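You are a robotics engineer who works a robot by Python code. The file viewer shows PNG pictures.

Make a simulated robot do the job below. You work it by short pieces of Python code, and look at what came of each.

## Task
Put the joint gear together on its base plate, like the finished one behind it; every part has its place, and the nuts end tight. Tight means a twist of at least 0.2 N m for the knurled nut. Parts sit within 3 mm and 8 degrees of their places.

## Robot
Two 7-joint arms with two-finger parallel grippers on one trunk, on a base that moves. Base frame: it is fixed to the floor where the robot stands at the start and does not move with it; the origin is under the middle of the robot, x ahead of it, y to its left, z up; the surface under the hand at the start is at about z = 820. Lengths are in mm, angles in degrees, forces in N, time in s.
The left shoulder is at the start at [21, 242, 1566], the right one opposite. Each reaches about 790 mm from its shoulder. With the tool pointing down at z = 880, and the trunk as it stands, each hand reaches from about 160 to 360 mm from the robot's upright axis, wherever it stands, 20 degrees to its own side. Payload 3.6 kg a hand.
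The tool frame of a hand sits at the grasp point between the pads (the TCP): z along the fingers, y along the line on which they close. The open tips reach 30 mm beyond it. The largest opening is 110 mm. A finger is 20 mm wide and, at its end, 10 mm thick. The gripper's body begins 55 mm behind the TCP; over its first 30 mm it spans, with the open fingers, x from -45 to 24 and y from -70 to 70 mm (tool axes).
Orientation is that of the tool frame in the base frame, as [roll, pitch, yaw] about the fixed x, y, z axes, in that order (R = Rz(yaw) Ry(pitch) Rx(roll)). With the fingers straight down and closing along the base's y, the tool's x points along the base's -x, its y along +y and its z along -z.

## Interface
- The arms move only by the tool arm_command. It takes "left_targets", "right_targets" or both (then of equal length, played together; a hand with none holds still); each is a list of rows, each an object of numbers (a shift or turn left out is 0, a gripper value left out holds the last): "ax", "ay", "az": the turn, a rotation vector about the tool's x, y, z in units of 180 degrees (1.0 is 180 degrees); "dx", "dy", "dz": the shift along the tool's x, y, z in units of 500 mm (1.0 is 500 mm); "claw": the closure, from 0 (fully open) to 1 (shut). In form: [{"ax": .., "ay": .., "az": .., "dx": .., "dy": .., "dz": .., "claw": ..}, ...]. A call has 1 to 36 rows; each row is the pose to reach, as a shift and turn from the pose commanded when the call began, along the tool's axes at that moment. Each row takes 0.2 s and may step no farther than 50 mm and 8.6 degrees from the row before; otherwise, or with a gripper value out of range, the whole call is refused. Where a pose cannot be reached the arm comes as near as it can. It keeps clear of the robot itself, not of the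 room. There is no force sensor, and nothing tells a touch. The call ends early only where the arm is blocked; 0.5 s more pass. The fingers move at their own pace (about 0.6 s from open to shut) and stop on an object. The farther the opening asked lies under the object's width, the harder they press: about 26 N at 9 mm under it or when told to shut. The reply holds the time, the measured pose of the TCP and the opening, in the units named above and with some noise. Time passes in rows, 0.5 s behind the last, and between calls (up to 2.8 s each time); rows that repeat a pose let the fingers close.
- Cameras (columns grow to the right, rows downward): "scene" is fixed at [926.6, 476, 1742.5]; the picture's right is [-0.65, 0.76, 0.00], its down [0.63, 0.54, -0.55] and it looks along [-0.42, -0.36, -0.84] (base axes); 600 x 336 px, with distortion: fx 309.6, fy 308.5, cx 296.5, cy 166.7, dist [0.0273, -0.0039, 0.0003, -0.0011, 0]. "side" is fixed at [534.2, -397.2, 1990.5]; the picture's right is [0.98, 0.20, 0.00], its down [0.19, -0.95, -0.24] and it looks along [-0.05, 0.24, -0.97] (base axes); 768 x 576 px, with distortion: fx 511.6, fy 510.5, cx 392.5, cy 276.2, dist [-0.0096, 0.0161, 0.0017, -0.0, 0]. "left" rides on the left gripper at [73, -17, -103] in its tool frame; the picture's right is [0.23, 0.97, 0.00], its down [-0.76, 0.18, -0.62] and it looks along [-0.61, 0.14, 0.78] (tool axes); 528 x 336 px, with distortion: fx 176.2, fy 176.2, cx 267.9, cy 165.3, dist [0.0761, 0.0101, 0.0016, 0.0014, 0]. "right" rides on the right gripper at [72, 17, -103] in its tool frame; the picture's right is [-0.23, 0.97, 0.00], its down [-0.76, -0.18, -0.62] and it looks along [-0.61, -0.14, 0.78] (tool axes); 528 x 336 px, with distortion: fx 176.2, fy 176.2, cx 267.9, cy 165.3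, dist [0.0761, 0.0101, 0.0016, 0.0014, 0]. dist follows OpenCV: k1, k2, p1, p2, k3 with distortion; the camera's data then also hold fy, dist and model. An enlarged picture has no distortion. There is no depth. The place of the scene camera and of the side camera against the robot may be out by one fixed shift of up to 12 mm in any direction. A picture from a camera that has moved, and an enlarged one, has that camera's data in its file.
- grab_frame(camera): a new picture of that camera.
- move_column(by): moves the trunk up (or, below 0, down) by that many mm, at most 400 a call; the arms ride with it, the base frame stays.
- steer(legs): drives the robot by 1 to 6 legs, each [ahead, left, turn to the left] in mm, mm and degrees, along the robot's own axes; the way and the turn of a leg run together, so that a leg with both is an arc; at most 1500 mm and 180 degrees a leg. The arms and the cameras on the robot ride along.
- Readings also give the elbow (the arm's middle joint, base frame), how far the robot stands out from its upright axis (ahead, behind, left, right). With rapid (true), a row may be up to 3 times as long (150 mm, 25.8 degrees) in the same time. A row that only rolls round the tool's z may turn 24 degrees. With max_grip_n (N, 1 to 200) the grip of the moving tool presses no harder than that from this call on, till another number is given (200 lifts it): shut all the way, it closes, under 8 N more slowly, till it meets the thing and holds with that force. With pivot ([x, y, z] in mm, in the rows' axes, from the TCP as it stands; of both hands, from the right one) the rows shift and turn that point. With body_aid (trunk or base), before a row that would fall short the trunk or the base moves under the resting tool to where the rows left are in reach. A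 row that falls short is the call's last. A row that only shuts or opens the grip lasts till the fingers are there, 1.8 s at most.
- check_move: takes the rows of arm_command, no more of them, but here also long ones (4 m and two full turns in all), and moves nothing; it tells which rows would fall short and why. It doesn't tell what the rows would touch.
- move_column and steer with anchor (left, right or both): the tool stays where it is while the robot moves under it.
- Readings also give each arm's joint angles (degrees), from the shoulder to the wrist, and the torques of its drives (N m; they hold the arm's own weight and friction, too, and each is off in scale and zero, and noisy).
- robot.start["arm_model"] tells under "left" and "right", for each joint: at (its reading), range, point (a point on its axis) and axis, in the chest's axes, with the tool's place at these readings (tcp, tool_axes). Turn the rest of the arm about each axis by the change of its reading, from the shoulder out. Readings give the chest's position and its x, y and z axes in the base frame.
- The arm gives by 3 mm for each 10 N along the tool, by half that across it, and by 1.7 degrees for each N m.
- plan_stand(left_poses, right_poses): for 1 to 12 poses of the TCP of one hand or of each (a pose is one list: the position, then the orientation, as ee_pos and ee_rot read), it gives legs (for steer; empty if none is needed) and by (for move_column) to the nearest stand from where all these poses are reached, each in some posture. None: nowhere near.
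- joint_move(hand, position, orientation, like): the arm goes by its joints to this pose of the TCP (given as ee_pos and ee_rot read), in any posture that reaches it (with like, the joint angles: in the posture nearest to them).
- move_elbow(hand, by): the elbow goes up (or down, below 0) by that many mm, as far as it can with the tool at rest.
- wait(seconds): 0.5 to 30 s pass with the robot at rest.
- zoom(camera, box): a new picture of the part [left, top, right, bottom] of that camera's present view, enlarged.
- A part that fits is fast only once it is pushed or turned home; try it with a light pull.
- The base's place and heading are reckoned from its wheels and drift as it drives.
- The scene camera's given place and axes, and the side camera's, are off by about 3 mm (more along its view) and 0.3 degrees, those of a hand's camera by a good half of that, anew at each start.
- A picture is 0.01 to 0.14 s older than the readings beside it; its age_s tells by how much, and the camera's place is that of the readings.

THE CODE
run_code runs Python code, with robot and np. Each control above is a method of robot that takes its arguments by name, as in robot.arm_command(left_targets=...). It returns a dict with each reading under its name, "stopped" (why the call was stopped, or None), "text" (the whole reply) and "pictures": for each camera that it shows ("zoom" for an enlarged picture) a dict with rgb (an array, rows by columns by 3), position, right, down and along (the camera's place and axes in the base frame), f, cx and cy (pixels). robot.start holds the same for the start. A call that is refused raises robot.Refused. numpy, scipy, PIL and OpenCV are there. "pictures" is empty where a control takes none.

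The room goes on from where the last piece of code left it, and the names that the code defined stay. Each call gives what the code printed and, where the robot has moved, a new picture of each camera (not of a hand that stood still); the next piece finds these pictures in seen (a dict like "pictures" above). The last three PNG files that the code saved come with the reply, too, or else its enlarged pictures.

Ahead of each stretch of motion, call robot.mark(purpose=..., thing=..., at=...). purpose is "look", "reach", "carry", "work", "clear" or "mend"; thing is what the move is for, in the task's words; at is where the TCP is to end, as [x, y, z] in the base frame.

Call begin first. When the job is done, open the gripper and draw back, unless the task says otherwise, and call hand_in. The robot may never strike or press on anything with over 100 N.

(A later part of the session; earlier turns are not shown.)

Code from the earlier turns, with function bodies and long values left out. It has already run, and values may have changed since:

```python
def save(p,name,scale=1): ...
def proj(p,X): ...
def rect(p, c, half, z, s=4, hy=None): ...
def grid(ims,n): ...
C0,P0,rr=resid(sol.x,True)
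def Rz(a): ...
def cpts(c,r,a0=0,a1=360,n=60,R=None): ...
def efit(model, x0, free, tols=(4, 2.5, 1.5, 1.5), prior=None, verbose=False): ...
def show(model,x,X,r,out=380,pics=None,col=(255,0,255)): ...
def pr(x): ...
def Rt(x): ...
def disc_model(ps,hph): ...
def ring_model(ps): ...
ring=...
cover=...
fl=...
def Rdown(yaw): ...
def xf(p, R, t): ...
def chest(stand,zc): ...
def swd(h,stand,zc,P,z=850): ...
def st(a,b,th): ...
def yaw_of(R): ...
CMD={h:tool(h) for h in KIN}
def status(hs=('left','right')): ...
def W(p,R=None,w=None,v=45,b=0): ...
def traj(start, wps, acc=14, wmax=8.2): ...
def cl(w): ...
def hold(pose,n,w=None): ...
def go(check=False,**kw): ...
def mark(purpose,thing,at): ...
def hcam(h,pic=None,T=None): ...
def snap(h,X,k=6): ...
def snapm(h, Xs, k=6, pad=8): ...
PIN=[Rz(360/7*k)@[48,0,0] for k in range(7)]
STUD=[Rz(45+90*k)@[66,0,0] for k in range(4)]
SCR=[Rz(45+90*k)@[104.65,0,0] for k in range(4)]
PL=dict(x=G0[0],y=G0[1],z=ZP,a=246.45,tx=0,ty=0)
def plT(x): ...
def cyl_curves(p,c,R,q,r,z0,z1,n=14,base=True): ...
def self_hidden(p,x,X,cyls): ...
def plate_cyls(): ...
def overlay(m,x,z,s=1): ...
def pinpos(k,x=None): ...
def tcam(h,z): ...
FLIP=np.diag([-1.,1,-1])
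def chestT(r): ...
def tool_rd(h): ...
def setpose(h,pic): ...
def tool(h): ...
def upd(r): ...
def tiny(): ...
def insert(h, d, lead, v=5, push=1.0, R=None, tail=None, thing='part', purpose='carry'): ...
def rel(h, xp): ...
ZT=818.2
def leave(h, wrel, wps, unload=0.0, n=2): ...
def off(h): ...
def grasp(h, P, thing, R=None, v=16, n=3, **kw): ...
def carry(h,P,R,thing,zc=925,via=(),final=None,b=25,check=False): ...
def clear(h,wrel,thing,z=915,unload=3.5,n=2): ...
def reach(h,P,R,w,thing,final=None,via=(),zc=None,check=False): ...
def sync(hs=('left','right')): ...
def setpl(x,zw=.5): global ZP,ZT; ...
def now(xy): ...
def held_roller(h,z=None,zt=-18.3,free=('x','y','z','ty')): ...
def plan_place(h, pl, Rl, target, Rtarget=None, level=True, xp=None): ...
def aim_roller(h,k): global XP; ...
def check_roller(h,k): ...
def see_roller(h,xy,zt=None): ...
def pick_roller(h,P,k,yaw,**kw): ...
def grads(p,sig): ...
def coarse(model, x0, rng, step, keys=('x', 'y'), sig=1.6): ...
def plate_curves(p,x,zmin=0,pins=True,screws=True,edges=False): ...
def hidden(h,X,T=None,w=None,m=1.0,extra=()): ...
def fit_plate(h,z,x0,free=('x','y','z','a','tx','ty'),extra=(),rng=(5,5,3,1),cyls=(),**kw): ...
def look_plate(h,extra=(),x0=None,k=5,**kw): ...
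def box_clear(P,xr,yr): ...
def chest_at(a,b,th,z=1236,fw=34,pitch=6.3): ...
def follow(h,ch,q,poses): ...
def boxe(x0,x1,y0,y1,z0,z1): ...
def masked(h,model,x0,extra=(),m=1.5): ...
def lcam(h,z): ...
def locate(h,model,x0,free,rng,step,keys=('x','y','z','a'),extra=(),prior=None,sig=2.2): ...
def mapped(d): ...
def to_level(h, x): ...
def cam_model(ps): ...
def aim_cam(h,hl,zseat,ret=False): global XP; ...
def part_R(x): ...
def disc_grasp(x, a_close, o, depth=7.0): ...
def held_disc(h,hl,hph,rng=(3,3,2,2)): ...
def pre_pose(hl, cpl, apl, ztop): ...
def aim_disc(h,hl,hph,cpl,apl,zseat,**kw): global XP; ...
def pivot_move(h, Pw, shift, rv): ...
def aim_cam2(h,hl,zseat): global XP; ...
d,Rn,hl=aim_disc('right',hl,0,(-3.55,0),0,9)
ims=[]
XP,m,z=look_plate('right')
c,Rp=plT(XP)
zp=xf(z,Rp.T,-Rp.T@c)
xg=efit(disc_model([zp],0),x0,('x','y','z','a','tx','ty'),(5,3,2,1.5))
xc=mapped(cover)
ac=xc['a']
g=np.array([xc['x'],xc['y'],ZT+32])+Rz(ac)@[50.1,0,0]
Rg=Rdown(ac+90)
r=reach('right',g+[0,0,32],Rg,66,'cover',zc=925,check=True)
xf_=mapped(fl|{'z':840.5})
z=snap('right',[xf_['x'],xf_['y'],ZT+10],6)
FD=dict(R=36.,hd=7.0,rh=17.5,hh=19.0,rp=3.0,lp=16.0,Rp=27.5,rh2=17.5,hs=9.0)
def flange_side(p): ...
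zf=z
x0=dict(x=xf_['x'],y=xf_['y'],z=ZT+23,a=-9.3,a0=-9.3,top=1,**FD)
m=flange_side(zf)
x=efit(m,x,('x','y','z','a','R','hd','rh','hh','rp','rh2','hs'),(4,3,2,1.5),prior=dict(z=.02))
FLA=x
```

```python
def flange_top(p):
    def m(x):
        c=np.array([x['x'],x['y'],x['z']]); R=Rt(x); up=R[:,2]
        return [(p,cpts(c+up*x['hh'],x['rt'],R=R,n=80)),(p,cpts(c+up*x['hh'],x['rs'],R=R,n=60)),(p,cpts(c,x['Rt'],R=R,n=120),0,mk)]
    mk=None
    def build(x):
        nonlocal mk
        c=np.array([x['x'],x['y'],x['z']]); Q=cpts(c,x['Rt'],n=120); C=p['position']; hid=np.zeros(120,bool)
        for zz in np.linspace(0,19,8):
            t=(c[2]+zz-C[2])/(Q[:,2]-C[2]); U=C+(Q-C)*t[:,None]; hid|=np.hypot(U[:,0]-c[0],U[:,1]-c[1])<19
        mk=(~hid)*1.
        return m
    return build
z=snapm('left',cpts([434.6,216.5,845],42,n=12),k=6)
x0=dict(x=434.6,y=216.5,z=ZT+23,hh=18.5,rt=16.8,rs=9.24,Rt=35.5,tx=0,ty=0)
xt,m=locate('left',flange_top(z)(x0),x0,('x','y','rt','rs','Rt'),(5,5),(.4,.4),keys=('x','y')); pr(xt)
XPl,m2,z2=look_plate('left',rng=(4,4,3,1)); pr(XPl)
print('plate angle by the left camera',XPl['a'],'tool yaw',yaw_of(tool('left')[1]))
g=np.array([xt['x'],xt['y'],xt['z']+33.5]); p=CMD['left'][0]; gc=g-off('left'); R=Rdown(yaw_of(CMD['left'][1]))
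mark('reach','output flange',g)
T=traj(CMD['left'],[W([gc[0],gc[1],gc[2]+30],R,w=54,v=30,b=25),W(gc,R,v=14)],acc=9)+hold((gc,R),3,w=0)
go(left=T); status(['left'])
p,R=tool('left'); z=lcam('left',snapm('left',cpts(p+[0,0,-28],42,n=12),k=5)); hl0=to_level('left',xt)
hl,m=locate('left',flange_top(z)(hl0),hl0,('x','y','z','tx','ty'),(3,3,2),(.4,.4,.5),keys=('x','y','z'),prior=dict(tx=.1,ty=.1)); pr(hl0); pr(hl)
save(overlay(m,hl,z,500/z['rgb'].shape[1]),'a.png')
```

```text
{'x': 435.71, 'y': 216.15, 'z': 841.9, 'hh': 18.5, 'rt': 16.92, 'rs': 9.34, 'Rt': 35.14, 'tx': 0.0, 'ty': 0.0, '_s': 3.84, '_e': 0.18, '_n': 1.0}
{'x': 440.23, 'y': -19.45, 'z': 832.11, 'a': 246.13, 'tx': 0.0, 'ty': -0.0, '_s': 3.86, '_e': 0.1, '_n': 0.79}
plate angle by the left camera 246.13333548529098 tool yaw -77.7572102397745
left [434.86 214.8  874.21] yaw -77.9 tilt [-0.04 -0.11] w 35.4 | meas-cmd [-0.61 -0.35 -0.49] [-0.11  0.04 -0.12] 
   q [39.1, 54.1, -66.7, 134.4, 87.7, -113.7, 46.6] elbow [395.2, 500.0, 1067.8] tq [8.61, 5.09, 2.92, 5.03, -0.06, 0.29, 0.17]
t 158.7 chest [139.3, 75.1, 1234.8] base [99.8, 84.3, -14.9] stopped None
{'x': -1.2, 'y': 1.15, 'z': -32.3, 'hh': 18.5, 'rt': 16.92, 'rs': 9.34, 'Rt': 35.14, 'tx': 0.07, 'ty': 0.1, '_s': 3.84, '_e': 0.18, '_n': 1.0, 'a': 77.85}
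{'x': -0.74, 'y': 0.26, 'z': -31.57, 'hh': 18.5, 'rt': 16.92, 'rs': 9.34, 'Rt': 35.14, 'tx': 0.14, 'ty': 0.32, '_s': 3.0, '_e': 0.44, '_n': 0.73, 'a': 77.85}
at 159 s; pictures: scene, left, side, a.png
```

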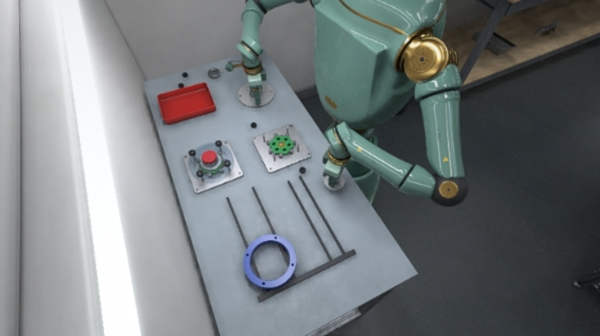

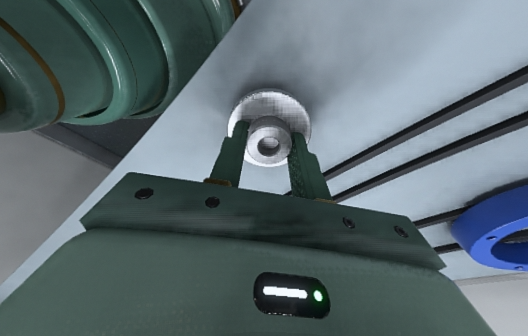

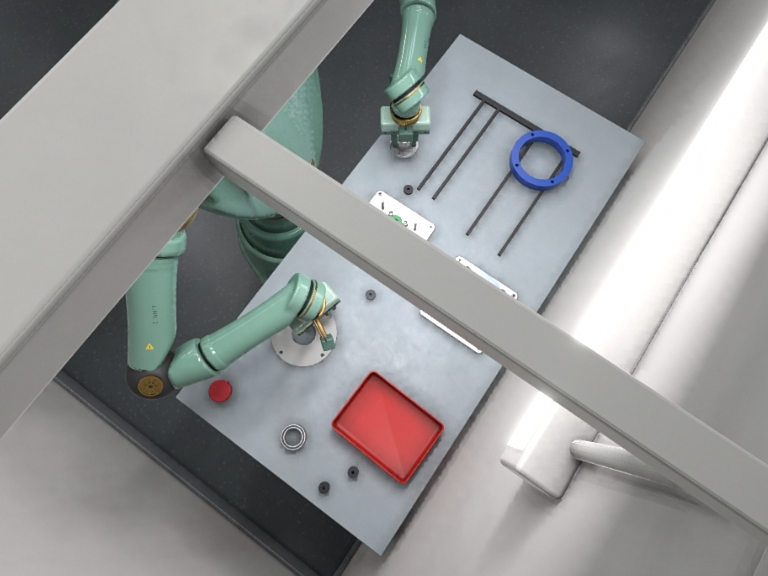

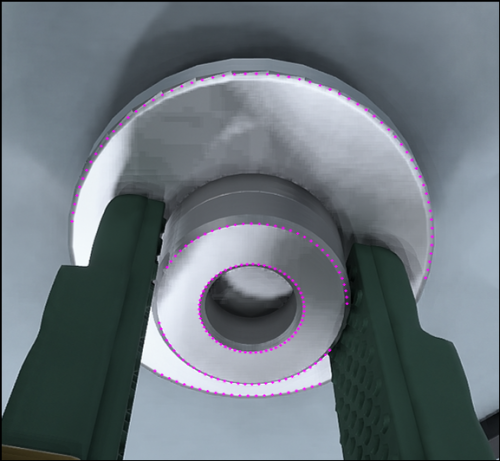

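```python
FD.update(R=36.05,hd=7.9,rh=18.0,hh=18.2,rh2=17.4,hs=8.16)
zf=snap('right',[435,217,ZT+10],6); x0={k:FLA[k] for k in('x','y','z','a','a0')}
m=flange_side(zf); x=efit(m,x0,('x','y','z','a'),(4,3,2,1.5),prior=dict(z=.02)); pr(x)
hl.update(z=-31.9,x=-.6,tx=0,ty=0,a=x['a']-.05-yaw_of(tool('left')[1])); print(hl['a'])
P,Rn=pre_pose(hl,(0,0),120,48); print(P,yaw_of(Rn))
r=carry('left',P,Rn,'output flange',zc=945,check=True); assert 'every row' in r['text']
carry('left',P,Rn,'output flange',zc=945,final=P-[0,0,22.5]); status(['left'])
def aim_flange():
    global XP,XR
    XP,m,z=look_plate('left',extra=[(0,0,31,41,37),(0,0,13,31,18.5)]); pr(XP)
    p,R=tool('left'); zl=lcam('left',snapm('left',cpts(p+[0,0,-28],42,n=12),k=5))
    h2,mh=locate('left',flange_top(zl)(hl),hl,('x','y','z','tx','ty'),(1,1),(.4,.4),keys=('x','y'),prior=dict(tx=.1,ty=.1,z=.05)); pr({k:h2[k] for k in('x','y','z','tx','ty','_e')})
    c,Rp=plT(XP); top=Rp.T@(p+R@FLIP@[h2['x'],h2['y'],h2['z']]-c); ang=yaw_of(R)+hl['a']-XP['a']+240
    print('left: disc top in plate frame',top,'phase',round(ang,2),'tilt',np.degrees((Rp.T@R@FLIP)[:2,2]))
    XR,mr,zr=look_plate('right',k=6,rng=(3,3,3,1),cyls=[(np.array([0,0,0]),45,0,18),(np.array([0,0,0]),36,top[2]-8,top[2]),(np.array([0,0,0]),34,top[2],top[2]+60)]); pr(XR)
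    c,Rp=plT(XR); zp=xf(zr,Rp.T,-Rp.T@c); x0=dict(x=top[0],y=top[1],z=top[2],a=ang,a0=ang)
    mf=flange_side(zp); xs=efit(mf,x0,('x','y','z','a'),(5,3,2,1.5)); print('right:',end=' '); pr(xs)
    save(grid([overlay(m,XP,z,480/z['rgb'].shape[1]),show(mf,xs,[0,0,top[2]-15],70,620)[0][80:540]],2),'a.png')
    return top,ang,xs
top,ang,xs=aim_flange()
```

```text
{'x': 434.82, 'y': 218.2, 'z': 841.41, 'a': -9.4, 'a0': -9.3, '_e': 0.26, '_n': 0.99}
68.39815425624104
[439.35 -21.25 910.8 ] -62.228154256241055
11 rows: every row is in reach
left [437.56 -22.05 908.57] yaw -62.4 tilt [0.09 0.01] w 35.4 | meas-cmd [-1.79 -0.8  -2.23] [ 0.01 -0.09 -0.13] 
   q [60.4, 9.6, -78.9, 104.3, 101.4, -126.9, 85.1] elbow [475.8, 265.6, 1054.9] tq [14.37, -1.59, 4.55, 4.75, -0.04, 0.14, 0.18]
t 161.8 chest [139.1, 74.4, 1235.4] base [99.8, 84.2, -14.9] stopped None
{'x': 440.16, 'y': -20.03, 'z': 830.28, 'a': 246.09, 'tx': 0.06, 'ty': -0.14, '_s': 3.4, '_e': 0.15, '_n': 0.8}
{'x': -1.59, 'y': -0.07, 'z': -31.96, 'tx': -0.1, 'ty': 0.46, '_e': 0.65}
left: disc top in plate frame [ 1.85 -2.72 46.34] phase -0.05 tilt [-0.07  0.03]
{'x': 440.75, 'y': -16.58, 'z': 826.49, 'a': 246.95, 'tx': -0.02, 'ty': -0.01, '_s': 2.67, '_e': 0.55, '_n': 0.64}
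right: {'x': -8.09, 'y': -2.48, 'z': 41.23, 'a': -5.54, 'a0': -0.05, '_e': 0.26, '_n': 0.33}
at 162 s; pictures: scene, left, side, a.png
```

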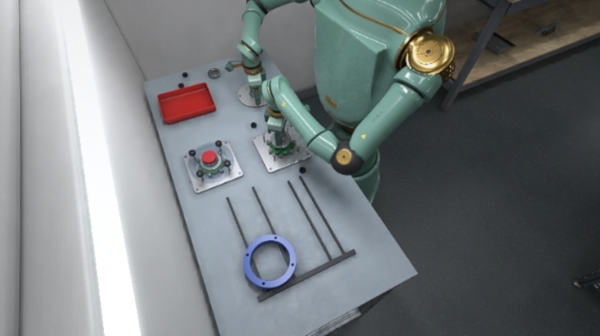

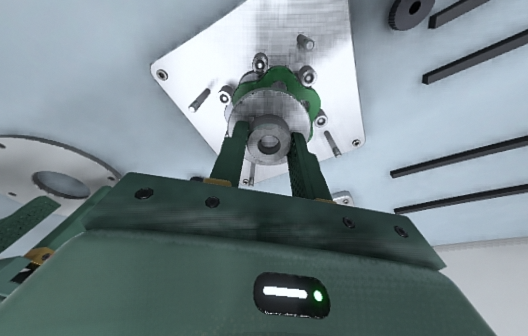

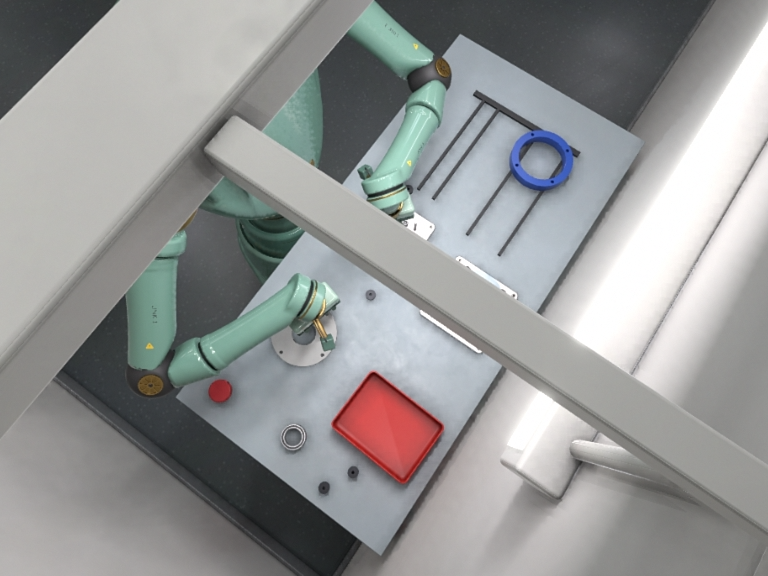

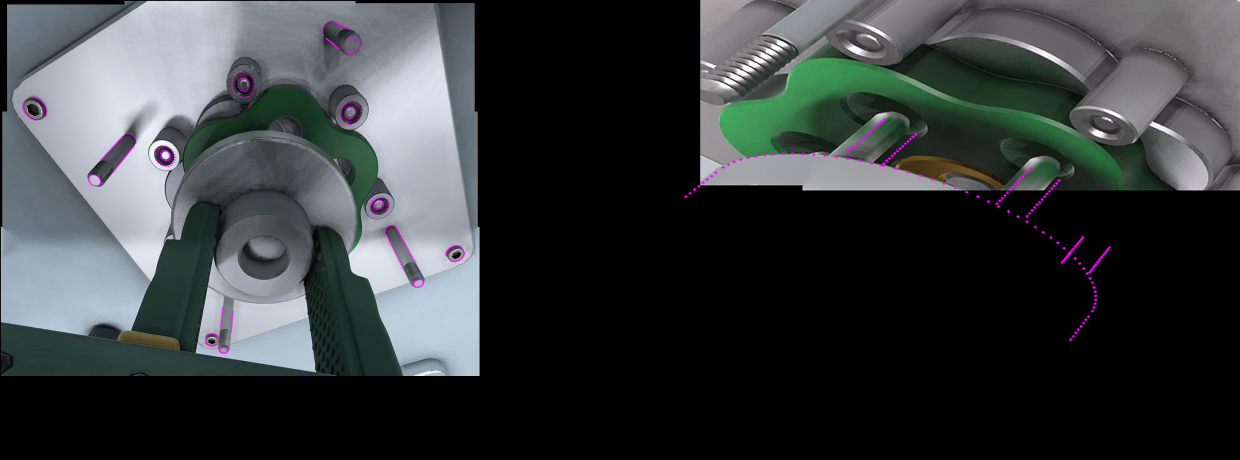

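```python
def look_plate(h,extra=(),x0=None,k=5,vmax=205,**kw):
    c,Rp=plT(x0 or PL)
    Xs=np.array([c+Rp@(s+[0,0,hh]) for s in PIN for hh in(0,18)]+[c+Rp@(s+[0,0,hh]) for s in STUD for hh in(0,46)]+[c+Rp@s for s in SCR])
    hc=hcam(h); uv=proj(hc,Xs); ok=(uv[:,0]>-10)&(uv[:,0]<538)&(uv[:,1]>-20)&(uv[:,1]<vmax)&((Xs-hc['position'])@hc['along']>30)
    z=snapm(h,Xs[ok],k=k,pad=12)
    x,m=fit_plate(h,z,dict(x0 or PL),extra=extra,**kw); return x,m,z
XR,mr,zr=look_plate('right',k=6,vmax=300,rng=(3,3,3,1),pins=False,cyls=[(np.array([0,0,0]),45,0,18),(np.array([0,0,0]),36,38,47),(np.array([0,0,0]),34,47,110)]); pr(XR)
c,Rp=plT(XR); zp=xf(zr,Rp.T,-Rp.T@c); x0=dict(x=top[0],y=top[1],z=top[2],a=ang,a0=ang)
mf=flange_side(zp); xs=coarse(mf,x0,(2,2,2,2),(.4,.4,.4,1),('x','y','z','a')); xs=efit(mf,xs,('x','y','z','a'),(3,2,1.5)); pr(xs)
a=overlay(mr,XR,zr); zz=dict(zp); zz['rgb']=a; 
save(overlay(lambda x:[(zz,c[1]) for c in mf(x)],xs,zz,900/a.shape[1]),'a.png')
p,R=tool('left'); zl=lcam('left',snapm('left',cpts(p+[0,0,-28],42,n=12),k=6)); save(zl,'b.png',800/zl['rgb'].shape[1])
```

```text
{'x': 439.66, 'y': -20.97, 'z': 830.76, 'a': 246.2, 'tx': -0.07, 'ty': -0.03, '_s': 2.64, '_e': 0.29, '_n': 0.75}
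{'x': 1.73, 'y': -1.65, 'z': 43.38, 'a': 0.92, 'a0': -0.05, '_s': 2.85, '_e': 0.16, '_n': 0.95}
at 162 s; pictures: a.png, b.png
```

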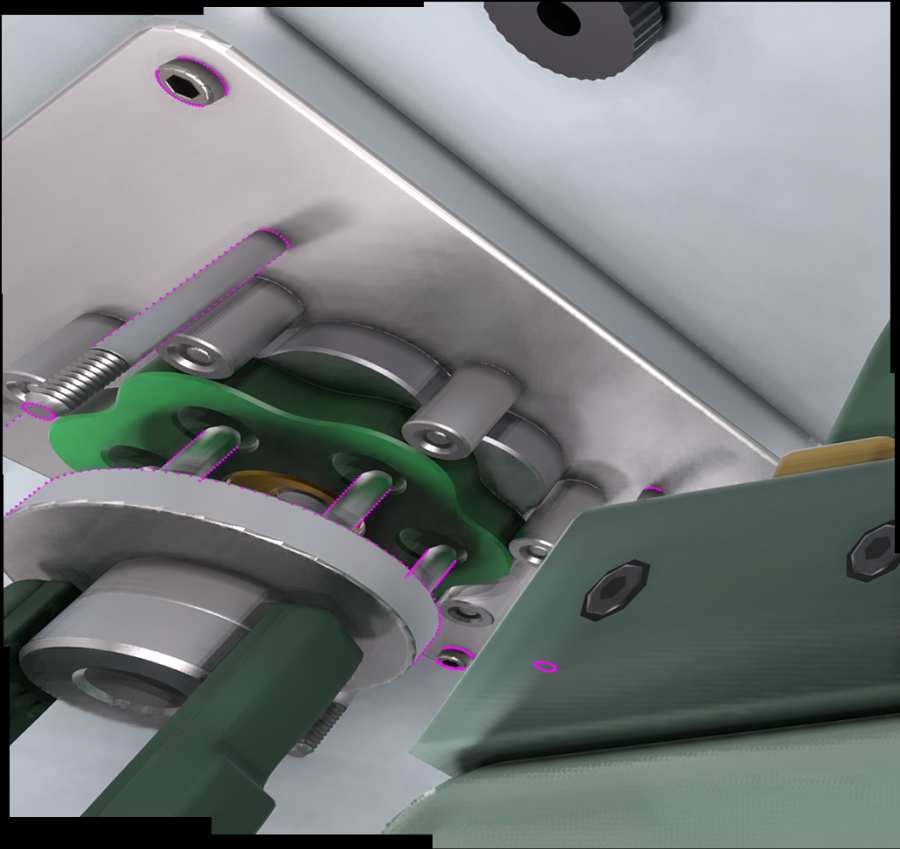

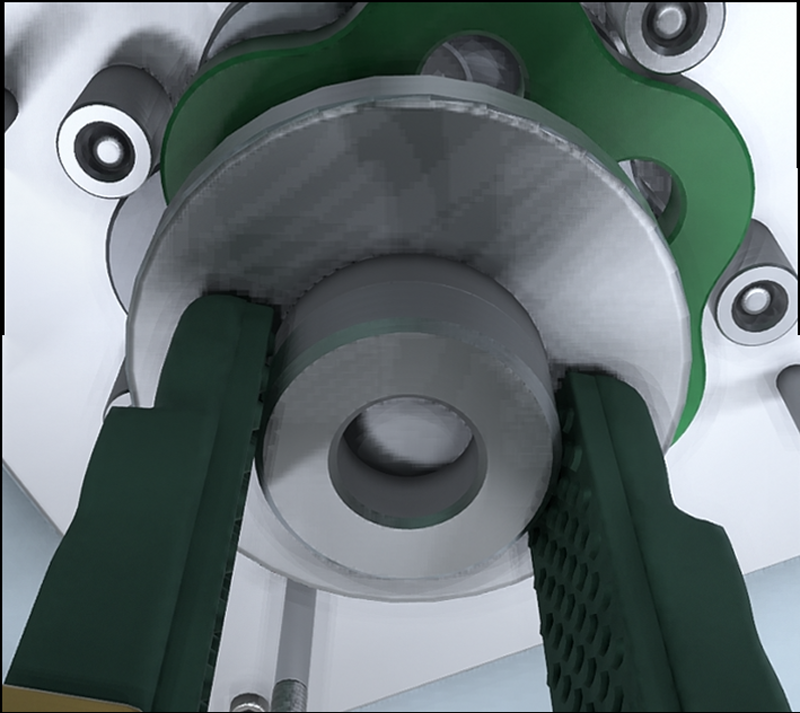

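```python
def flange_top2(p):
    def m(x):
        D=dict(FD); D.update({k:x[k] for k in FD if k in x})
        c=np.array([x['x'],x['y'],x['z']]); R=Rt(x); up=R[:,2]; C=R.T@(p['position']-c); a=np.degrees(np.arctan2(C[1],C[0]))
        return [(p,cpts(c+up*D['hh'],D['rs'],R=R,n=70)),(p,cpts(c+up*D['hh'],D['rt'],a-60,a+60,30,R)),(p,cpts(c-up*(D['hd']-.4),D['R'],a-45,a+45,50,R)),(p,cpts(c-up*.8,D['R'],a+140,a+200,40,R)),(p,cpts(c,D['rh2'],a-50,a+50,30,R)),(p,cpts(c-up*.6,D['R'],a+62,a+80,12,R)),(p,cpts(c-up*.6,D['R'],a-85,a-65,12,R))]
    return m
FD.update(rs=9.3,rt=16.9)
c,Rp=plT(XP); p,R=tool('left'); Rl=Rp.T@R@FLIP; zlp=xf(zl,Rl,Rp.T@(p-c)); zlp.pop('lvl',None); print('TCP in plate',Rp.T@(p-c))
m1=flange_top2(zlp); m2=flange_side(zp); mj=lambda x:m1(x)+m2(x)
x0=dict(x=1.8,y=-1.9,z=44,a=.5,a0=0,tx=0,ty=0)
xa=coarse(m1,x0,(2,2,3),(.3,.3,.5),('x','y','z')); xa=efit(m1,xa,('x','y','z'),(4,3,2,1.5)); pr(xa)
xj=efit(mj,xa,('x','y','z','a','tx','ty'),(6,4,3,2,1.5)); pr(xj)
xk=efit(mj,dict(xj,**{k:FD[k] for k in('hd','hh','rs','rt','rh2')}),('x','y','z','a','tx','ty','hd','hh','rs','rt','rh2'),(4,3,2,1.5)); pr(xk)
save(grid(show(mj,xk,[0,0,42],48,620),2),'a.png')
```

```text
TCP in plate [ 2.75 -1.41 78.3 ]
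{'x': 2.59, 'y': -1.24, 'z': 43.4, 'a': 0.5, 'a0': 0.0, 'tx': 0.0, 'ty': 0.0, '_s': 2.86, '_e': 0.3, '_n': 0.98}
{'x': 2.49, 'y': -1.39, 'z': 43.76, 'a': 0.74, 'a0': 0.0, 'tx': -0.16, 'ty': 0.17, '_s': 2.86, '_e': 0.34, '_n': 0.97}
{'x': 2.49, 'y': -1.37, 'z': 43.79, 'a': 0.74, 'a0': 0.0, 'tx': -0.24, 'ty': 0.35, '_s': 2.86, '_e': 0.2, '_n': 0.98, 'hd': 7.71, 'hh': 17.91, 'rs': 9.28, 'rt': 16.77, 'rh2': 18.06}
at 162 s; pictures: a.png
```

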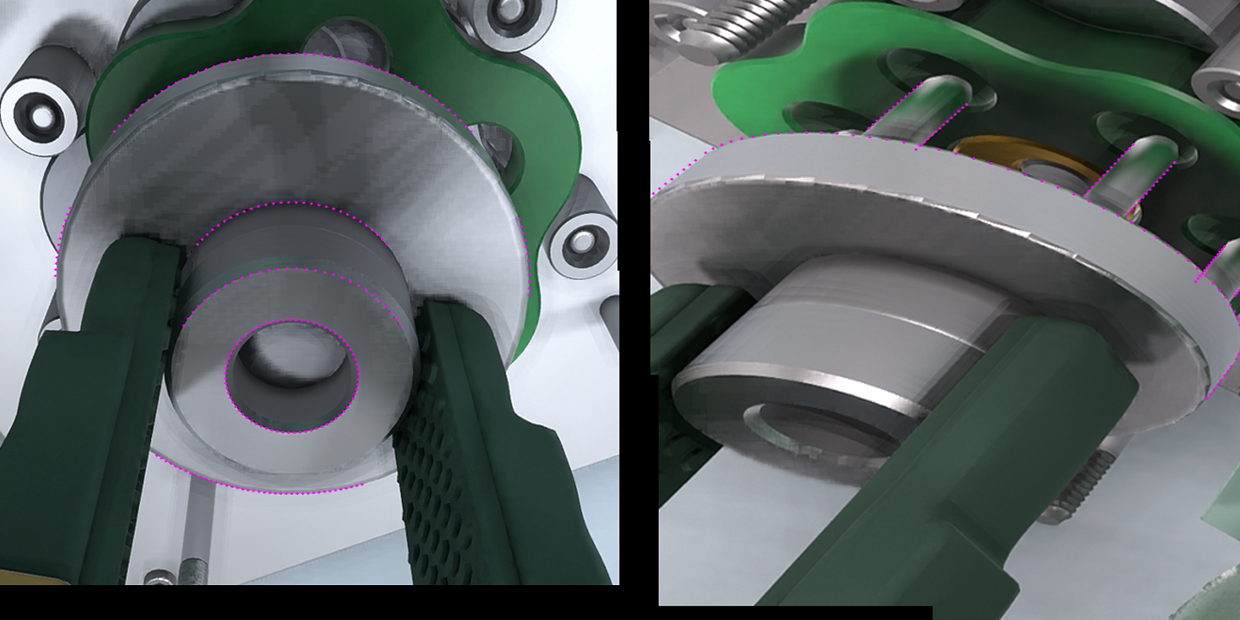

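```python
FD.update(hd=7.75,hh=17.95,rs=9.28,rt=16.8,rh2=18.05)
def aim_flange(x0,img=True):
    global XP,XR
    XP,m,z=look_plate('left',extra=[(0,0,33,43,37),(0,0,15,33,18.5)]); p,R=tool('left')
    zl=lcam('left',snapm('left',cpts(p+[0,0,-30],42,n=12),k=6))
    c,Rp=plT(XP); zlp=xf(zl,Rp.T@R@FLIP,Rp.T@(p-c)); zlp.pop('lvl',None); tcp=Rp.T@(p-c)
    c,Rp=plT(XR); zr=snapm('right',[c+Rp@q for q in cpts([0,0,x0['z']-8],40,n=12)],k=6); zp=xf(zr,Rp.T,-Rp.T@c)
    m1=flange_top2(zlp); m2=flange_side(zp); mj=lambda x:m1(x)+m2(x)
    x0=dict(x0,x=tcp[0]-.26,y=tcp[1],z=tcp[2]-34.5)
    xa=coarse(m1,x0,(2,2,3),(.3,.3,.5),('x','y','z')); xa=efit(m1,xa,('x','y','z'),(4,3,2,1.5))
    xj=efit(mj,xa,('x','y','z','a','tx','ty'),(5,3,2,1.5),prior=dict(a=.1)); print('TCP',tcp,'plate fit',round(XP['_e'],2)); pr(xa); pr(xj)
    save(grid(show(mj,xj,[0,0,xj['z']],50,480),2),'a.png'); return xj
c,Rp=plT(XP); lat=Rp@np.array([-2.4,1.15,0])*.85
p,R=CMD['left']; Rn=Rz(-.7)@R
mark('carry','output flange',tool('left')[0]+lat+[0,0,-18])
go(left=traj(CMD['left'],[W(p+lat+[0,0,-1.2],Rn,v=3,b=.5),W(p+lat+[0,0,-8.5],Rn,v=2.5)],acc=4)); status(['left'])
xj=aim_flange(dict(x=0,y=0,z=35.3,a=0,a0=0,tx=0,ty=0))
```

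```text
left [440.44 -19.73 900.04] yaw -62.8 tilt [-0.07  0.01] w 35.4 | meas-cmd [-0.62  0.06 -2.27] [0.01 0.07 0.12] 
   q [59.2, 10.2, -78.7, 103.8, 99.6, -126.1, 82.8] elbow [471.9, 269.4, 1052.0] tq [13.38, -1.66, 4.87, 5.19, -0.17, 0.27, 0.17]
t 163.0 chest [139.1, 74.4, 1235.4] base [99.8, 84.3, -14.9] stopped None
TCP [-1.29 -0.4  69.92] plate fit 0.17
{'x': -1.49, 'y': -0.36, 'z': 35.42, 'a': 0.0, 'a0': 0.0, 'tx': 0.0, 'ty': 0.0, '_s': 2.78, '_e': 0.31, '_n': 0.98}
{'x': -1.54, 'y': -0.37, 'z': 35.4, 'a': 0.07, 'a0': 0.0, 'tx': -0.18, 'ty': 0.31, '_s': 2.78, '_e': 0.23, '_n': 0.93}
at 163 s; pictures: scene, left, side, a.png
```

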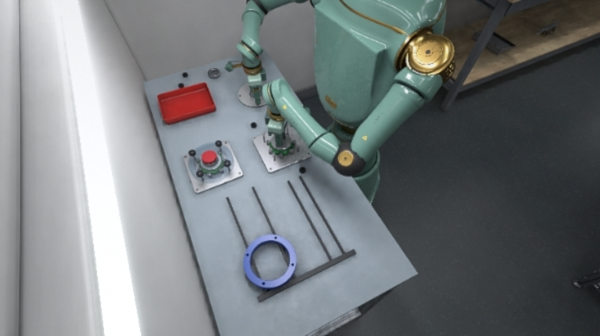

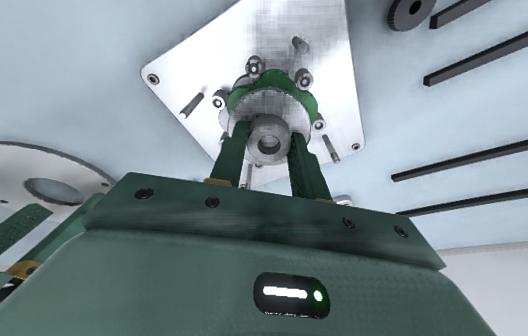

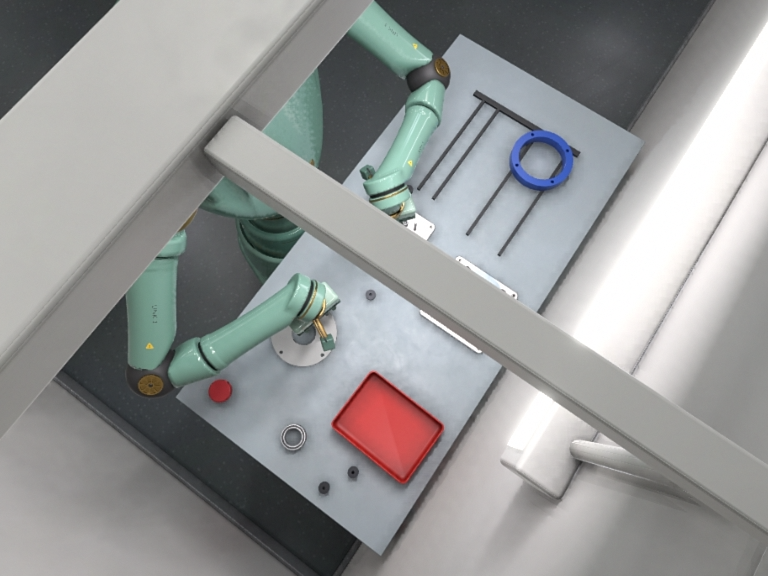

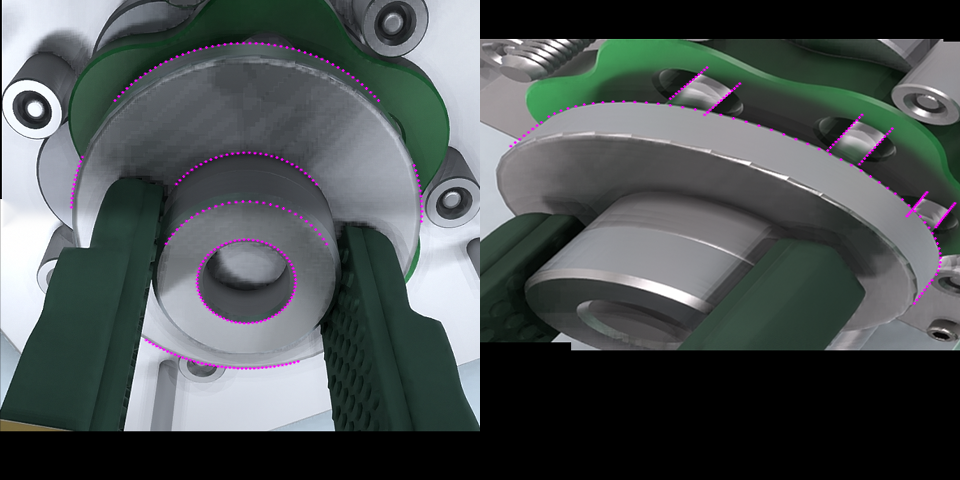

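```python
c,Rp=plT(XP); lat=Rp@np.array([.95,0.05,0]); p,R=CMD['left']
mark('carry','output flange',tool('left')[0]+lat+[0,0,-10])
T=[(p+lat*f+[0,0,-dz],R,None) for f,dz in [(.35,.5),(.7,1.3),(1,2.4),(1,4.2),(1,6.2),(1,8.2),(1,10.2),(1,11.8),(1,12.8)]]
go(left=T); status(['left'])
xj=aim_flange(dict(x=0,y=0,z=25.5,a=0,a0=0,tx=0,ty=0))
```

```text
left [440.91 -19.81 889.93] yaw -62.7 tilt [ 0.03 -0.31] w 35.4 | meas-cmd [0.18 0.87 0.43] [-0.31 -0.03  0.21] 
   q [57.8, 10.2, -78.4, 102.7, 97.1, -124.7, 80.7] elbow [464.8, 266.5, 1045.1] tq [12.2, 0.48, 3.44, 3.72, -0.26, -0.27, 0.09]
t 165.0 chest [138.7, 74.3, 1235.5] base [99.8, 84.2, -14.9] stopped None
TCP [-0.81  0.88 60.48] plate fit 0.16
{'x': -0.86, 'y': 1.04, 'z': 25.84, 'a': 0.0, 'a0': 0.0, 'tx': 0.0, 'ty': 0.0, '_s': 2.51, '_e': 0.22, '_n': 0.98}
{'x': -0.89, 'y': 0.98, 'z': 25.95, 'a': -0.07, 'a0': 0.0, 'tx': -0.03, 'ty': 0.0, '_s': 2.51, '_e': 0.31, '_n': 0.85}
at 165 s; pictures: scene, left, side, a.png
```

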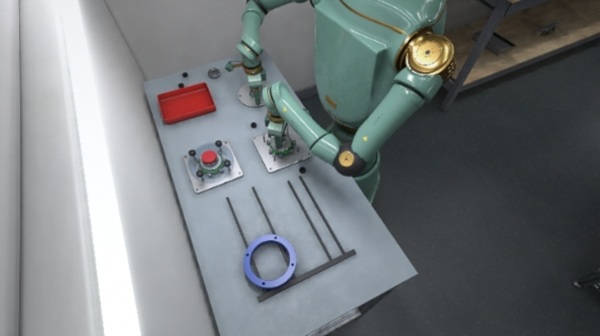

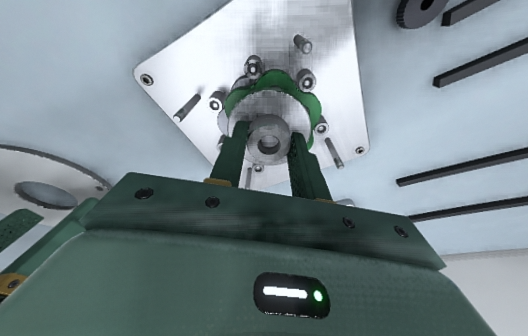

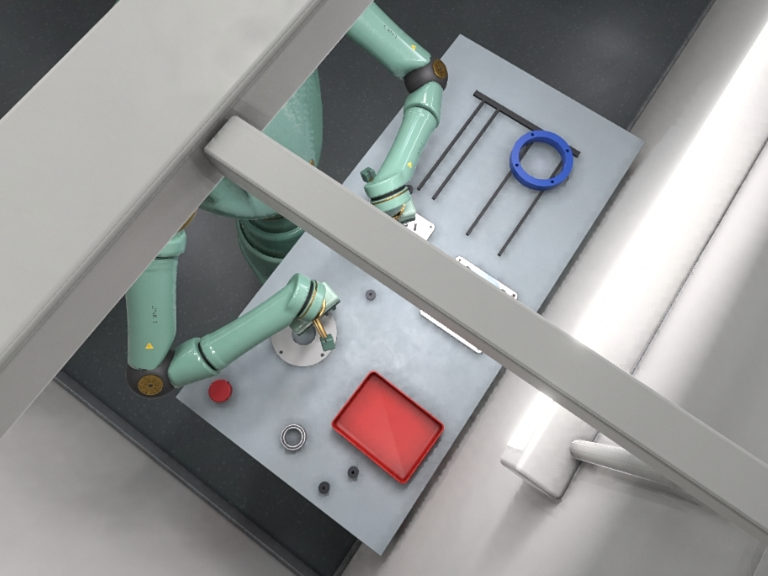

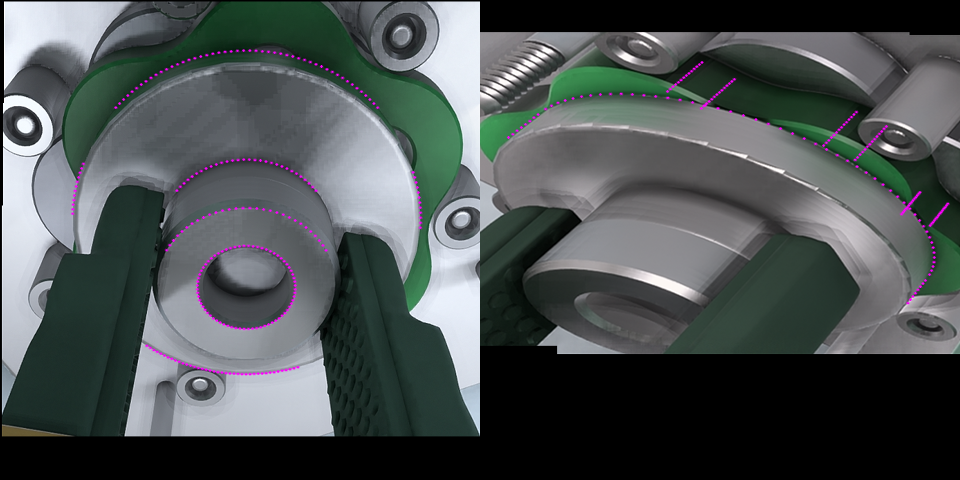

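```python
c,Rp=plT(XP); lat=Rp@np.array([.8,-.7,0]); p,R=CMD['left']
mark('work','output flange',tool('left')[0]+lat)
T=[(p+lat*f+[0,0,dz],R,None) for f,dz in [(.1,1.5),(.4,2.6),(.7,2.9),(1,2.9)]]
go(left=T); status(['left'])
xj=aim_flange(dict(x=0,y=0,z=25.9,a=0,a0=0,tx=0,ty=0))
```

```text
left [441.6  -19.02 891.92] yaw -62.8 tilt [ 0.02 -0.1 ] w 35.4 | meas-cmd [ 1.84  2.11 -0.48] [-0.1  -0.02  0.12] 
   q [58.2, 10.2, -78.7, 103.0, 97.7, -125.0, 81.3] elbow [469.1, 265.8, 1046.0] tq [13.16, -1.64, 4.24, 4.84, -0.15, 0.02, 0.23]
t 166.2 chest [139.1, 74.2, 1235.4] base [99.8, 84.3, -14.9] stopped None
TCP [-0.71  0.18 62.33] plate fit 0.17
{'x': -0.84, 'y': 0.29, 'z': 27.71, 'a': 0.0, 'a0': 0.0, 'tx': 0.0, 'ty': 0.0, '_s': 2.62, '_e': 0.22, '_n': 0.99}
{'x': -0.89, 'y': 0.21, 'z': 27.86, 'a': -0.02, 'a0': 0.0, 'tx': -0.08, 'ty': 0.11, '_s': 2.62, '_e': 0.29, '_n': 0.88}
at 166 s; pictures: scene, side, a.png
```

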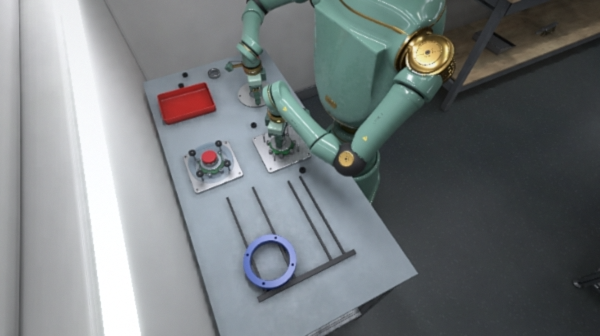

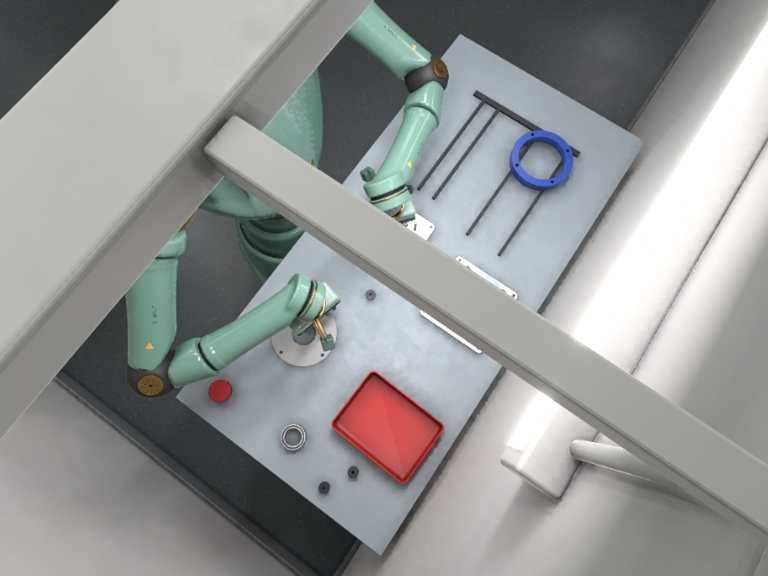

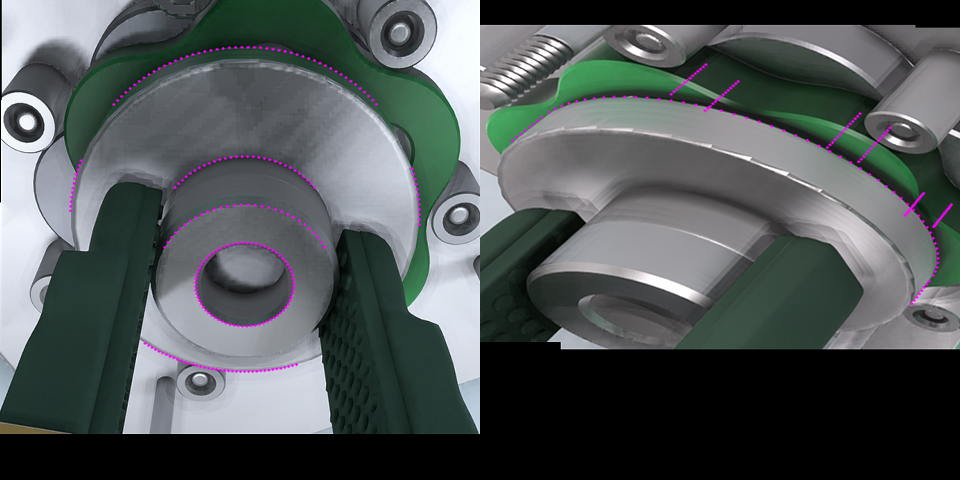

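```python
c,Rp=plT(XP); lat=Rp@np.array([.45,-.3,0]); p,R=CMD['left']
T=[(p+lat*f+[0,0,dz],R,None) for f,dz in [(.6,-.3),(1,-.9),(1,-1.5)]]
go(left=T); xj=aim_flange(dict(x=0,y=0,z=25.9,a=0,a0=0,tx=0,ty=0))
```

```text
TCP [-0.13 -0.51 60.57] plate fit 0.15
{'x': -0.3, 'y': -0.38, 'z': 25.97, 'a': 0.0, 'a0': 0.0, 'tx': 0.0, 'ty': 0.0, '_s': 2.51, '_e': 0.25, '_n': 1.0}
{'x': -0.37, 'y': -0.39, 'z': 26.02, 'a': -0.01, 'a0': 0.0, 'tx': 0.03, 'ty': 0.26, '_s': 2.51, '_e': 0.27, '_n': 0.86}
at 167 s; pictures: scene, side, a.png
```

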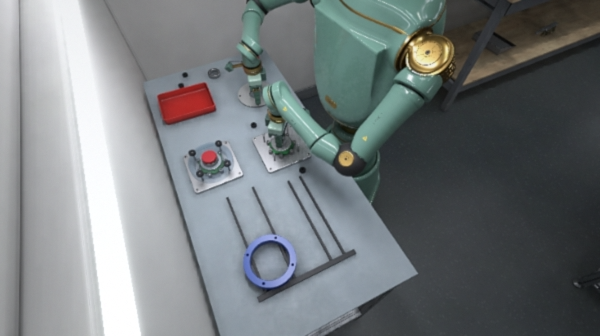

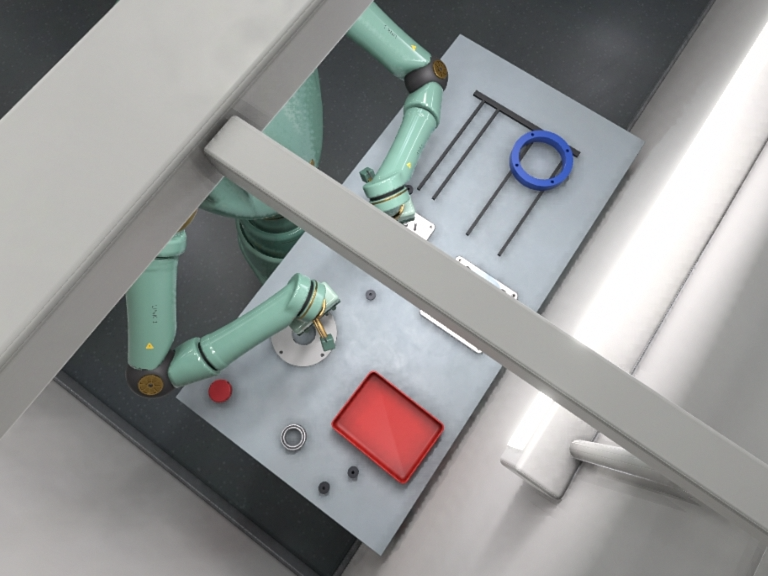

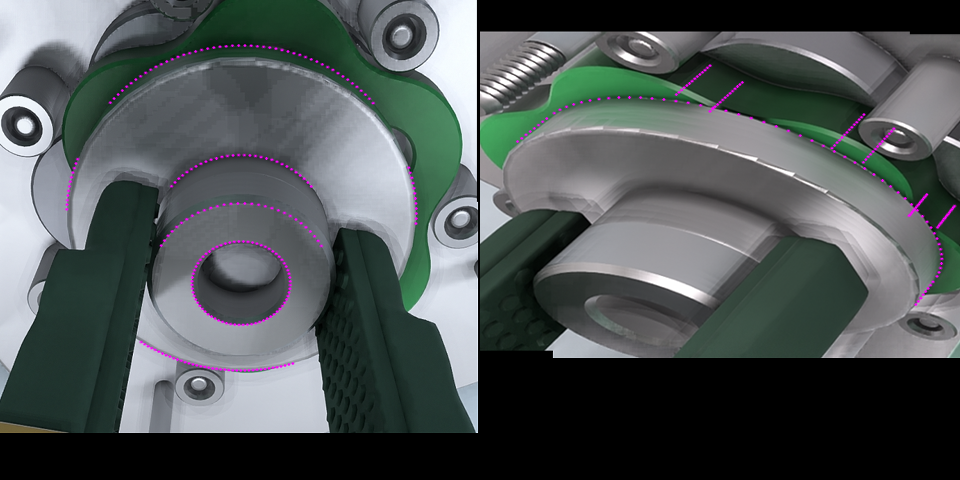

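```python
setpl(XP,.3); PL.update(x=439.9,y=-20.2,a=246.15)
clear('left',50,'output flange',z=925,unload=0)
xr0=mapped(ring); xr0.pop('h'); xr0.update(tx=0,ty=0,Rh=66.0)
def ring_grasp(x,ang,rad,depth,side=-90):
    Rl=part_R(x)@Rz(ang); return np.array([x['x'],x['y'],x['z']])+Rl@[rad,0,30-depth],Rl@Rz(side)@FLIP
g,Rg=ring_grasp(xr0,180-32.1,65.9,17.3,side=90); print(g,yaw_of(Rg))
r=reach('left',g+[0,0,32],Rg,40,'housing ring',zc=925,check=True); assert 'every row' in r['text']
reach('left',g+[0,0,32],Rg,40,'housing ring',zc=925,final=g); status(['left'])
z=snapm('left',cpts([xr0['x'],xr0['y'],xr0['z']],80,n=16),k=4)
xr,m=locate('left',ring_model([z]),xr0,('x','y','z','a','tx','ty','R','r','rh'),(5,5,3,1.5),(.5,.5,1,.5)); pr(xr0); pr(xr)
save(overlay(m,xr,z,700/z['rgb'].shape[1]),'a.png')
```

```text
[707.32 242.39 865.58] -93.98018794255874
12 rows: every row is in reach
left [709.2  245.11 896.95] yaw -94.0 tilt [-0.21 -0.15] w 40.1 | meas-cmd [ 1.88  2.72 -0.62] [-0.15  0.21 -0.06] 
   q [54.8, 34.7, -44.8, 73.9, 93.5, -118.5, -15.5] elbow [467.1, 404.1, 1075.2] tq [16.22, 4.54, 3.93, 5.13, -0.19, 0.28, 0.2]
t 171.9 chest [139.9, 73.4, 1236.5] base [99.8, 84.3, -14.9] stopped None
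{'x': 773.06, 'y': 237.81, 'z': 852.88, 'a': 28.12, 'R': 74.81, 'r': 57.79, 'Rh': 66.0, 'rh': 4.18, 'tx': 0.0, 'ty': 0.0}
{'x': 772.72, 'y': 238.01, 'z': 853.11, 'a': 28.14, 'R': 75.01, 'r': 56.92, 'Rh': 66.0, 'rh': 3.56, 'tx': -0.01, 'ty': -0.15, '_s': 2.25, '_e': 0.23, '_n': 0.86}
at 172 s; pictures: scene, left, side, a.png
```

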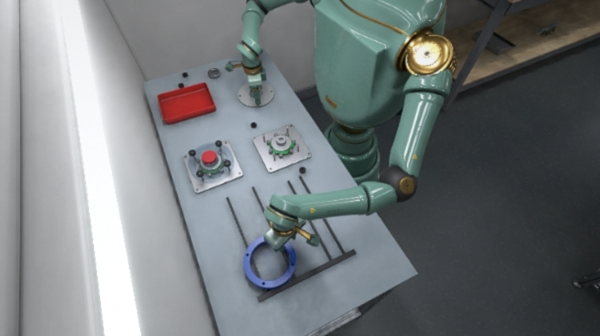

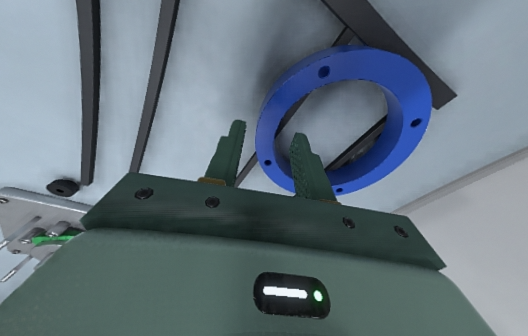

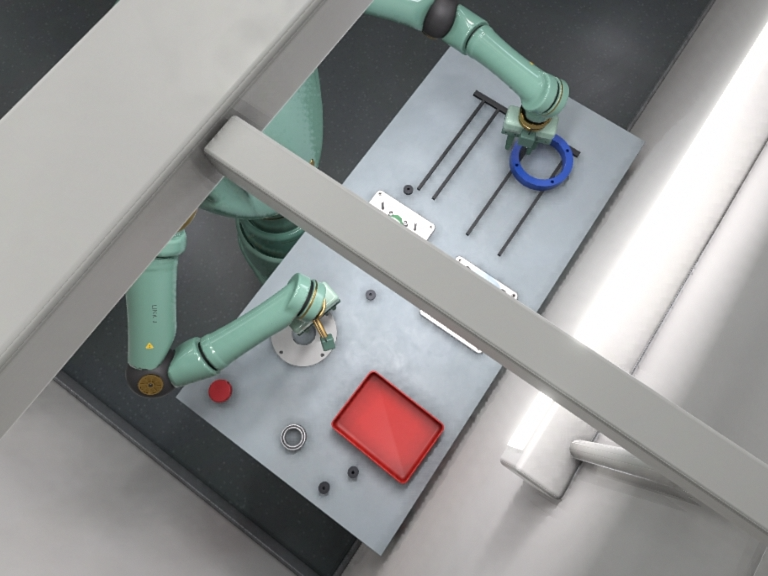

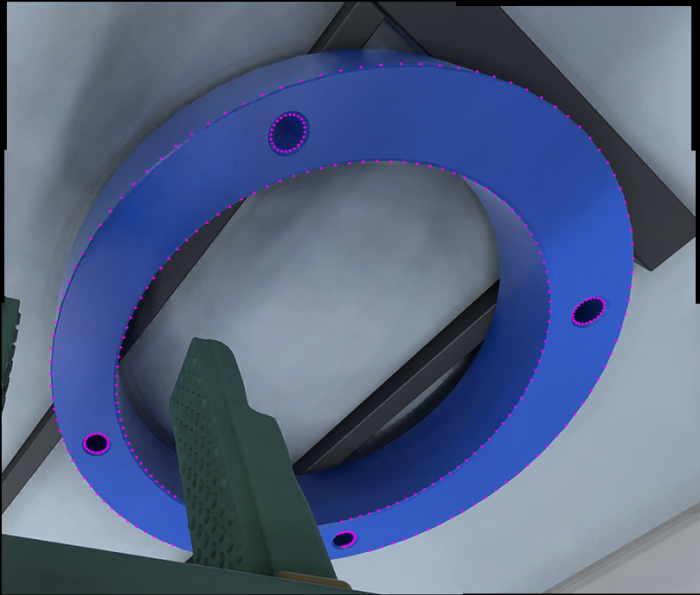

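```python
xr.update(tx=0,ty=0)
g,Rg=ring_grasp(xr,180-32.1,65.55,17.0,side=90)
hl=dict(xr); Rl=(Rg@FLIP); c_=Rl.T@(np.array([xr['x'],xr['y'],xr['z']])-g); hl.update(x=c_[0],y=c_[1],z=c_[2],a=xr['a']-yaw_of(Rg)); pr(hl)
P,Rn=pre_pose(hl,(0,0),135,28); print(P,yaw_of(Rn))
r=go(check=True,left=[(g,Rg,None),(g+[0,0,75],Rg,None),(P+[0,0,70],Rn,None),(P,Rn,None),(P-[0,0,4],Rn,None)]); assert 'every row' in r['text']
grasp('left',g,'housing ring',R=Rg@tool('left')[1].T@CMD['left'][1]); status(['left'])
def held_ring(h,hl,rng=(3,3,2,1),free=('x','y','z','a','tx','ty')):
    p,R=tool(h); c=p+R@FLIP@[hl['x'],hl['y'],hl['z']]
    z=lcam(h,snapm(h,cpts(c,80,n=16),k=4))
    x,m=locate(h,ring_model([z]),hl,free,rng,(.5,.5,1,.5)); pr({k:x[k] for k in('x','y','z','a','tx','ty','R','r','rh','_e','_n')})
    return x,m,z
hl,m,z=held_ring('left',hl); save(overlay(m,hl,z,600/z['rgb'].shape[1]),'a.png')
```

```text
{'x': -0.0, 'y': 65.55, 'z': -13.0, 'a': 122.1, 'R': 75.01, 'r': 56.92, 'Rh': 66.0, 'rh': 3.56, 'tx': 0.0, 'ty': 0.0, '_s': 2.25, '_e': 0.23, '_n': 0.86}
[375.54  -7.75 871.62] -100.95000000000002
5 rows: every row is in reach
grip 18.6 at [705.54 241.84 864.69]
left [705.54 241.84 864.69] yaw -93.9 tilt [-0.03  0.24] w 18.6 | meas-cmd [ 0.11  2.03 -2.05] [0.09 0.23 0.04] 
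   q [52.4, 33.0, -45.2, 71.1, 88.1, -113.0, -19.2] elbow [462.3, 400.0, 1057.6] tq [16.2, 3.54, 3.95, 4.69, -0.17, 0.49, 0.04]
t 174.0 chest [139.6, 73.4, 1236.6] base [99.8, 84.3, -14.9] stopped None
{'x': 0.09, 'y': 65.86, 'z': -11.92, 'a': 121.54, 'tx': 0.09, 'ty': -0.11, 'R': 75.01, 'r': 56.92, 'rh': 3.56, '_e': 0.23, '_n': 0.67}
at 174 s; pictures: scene, left, side, a.png
```

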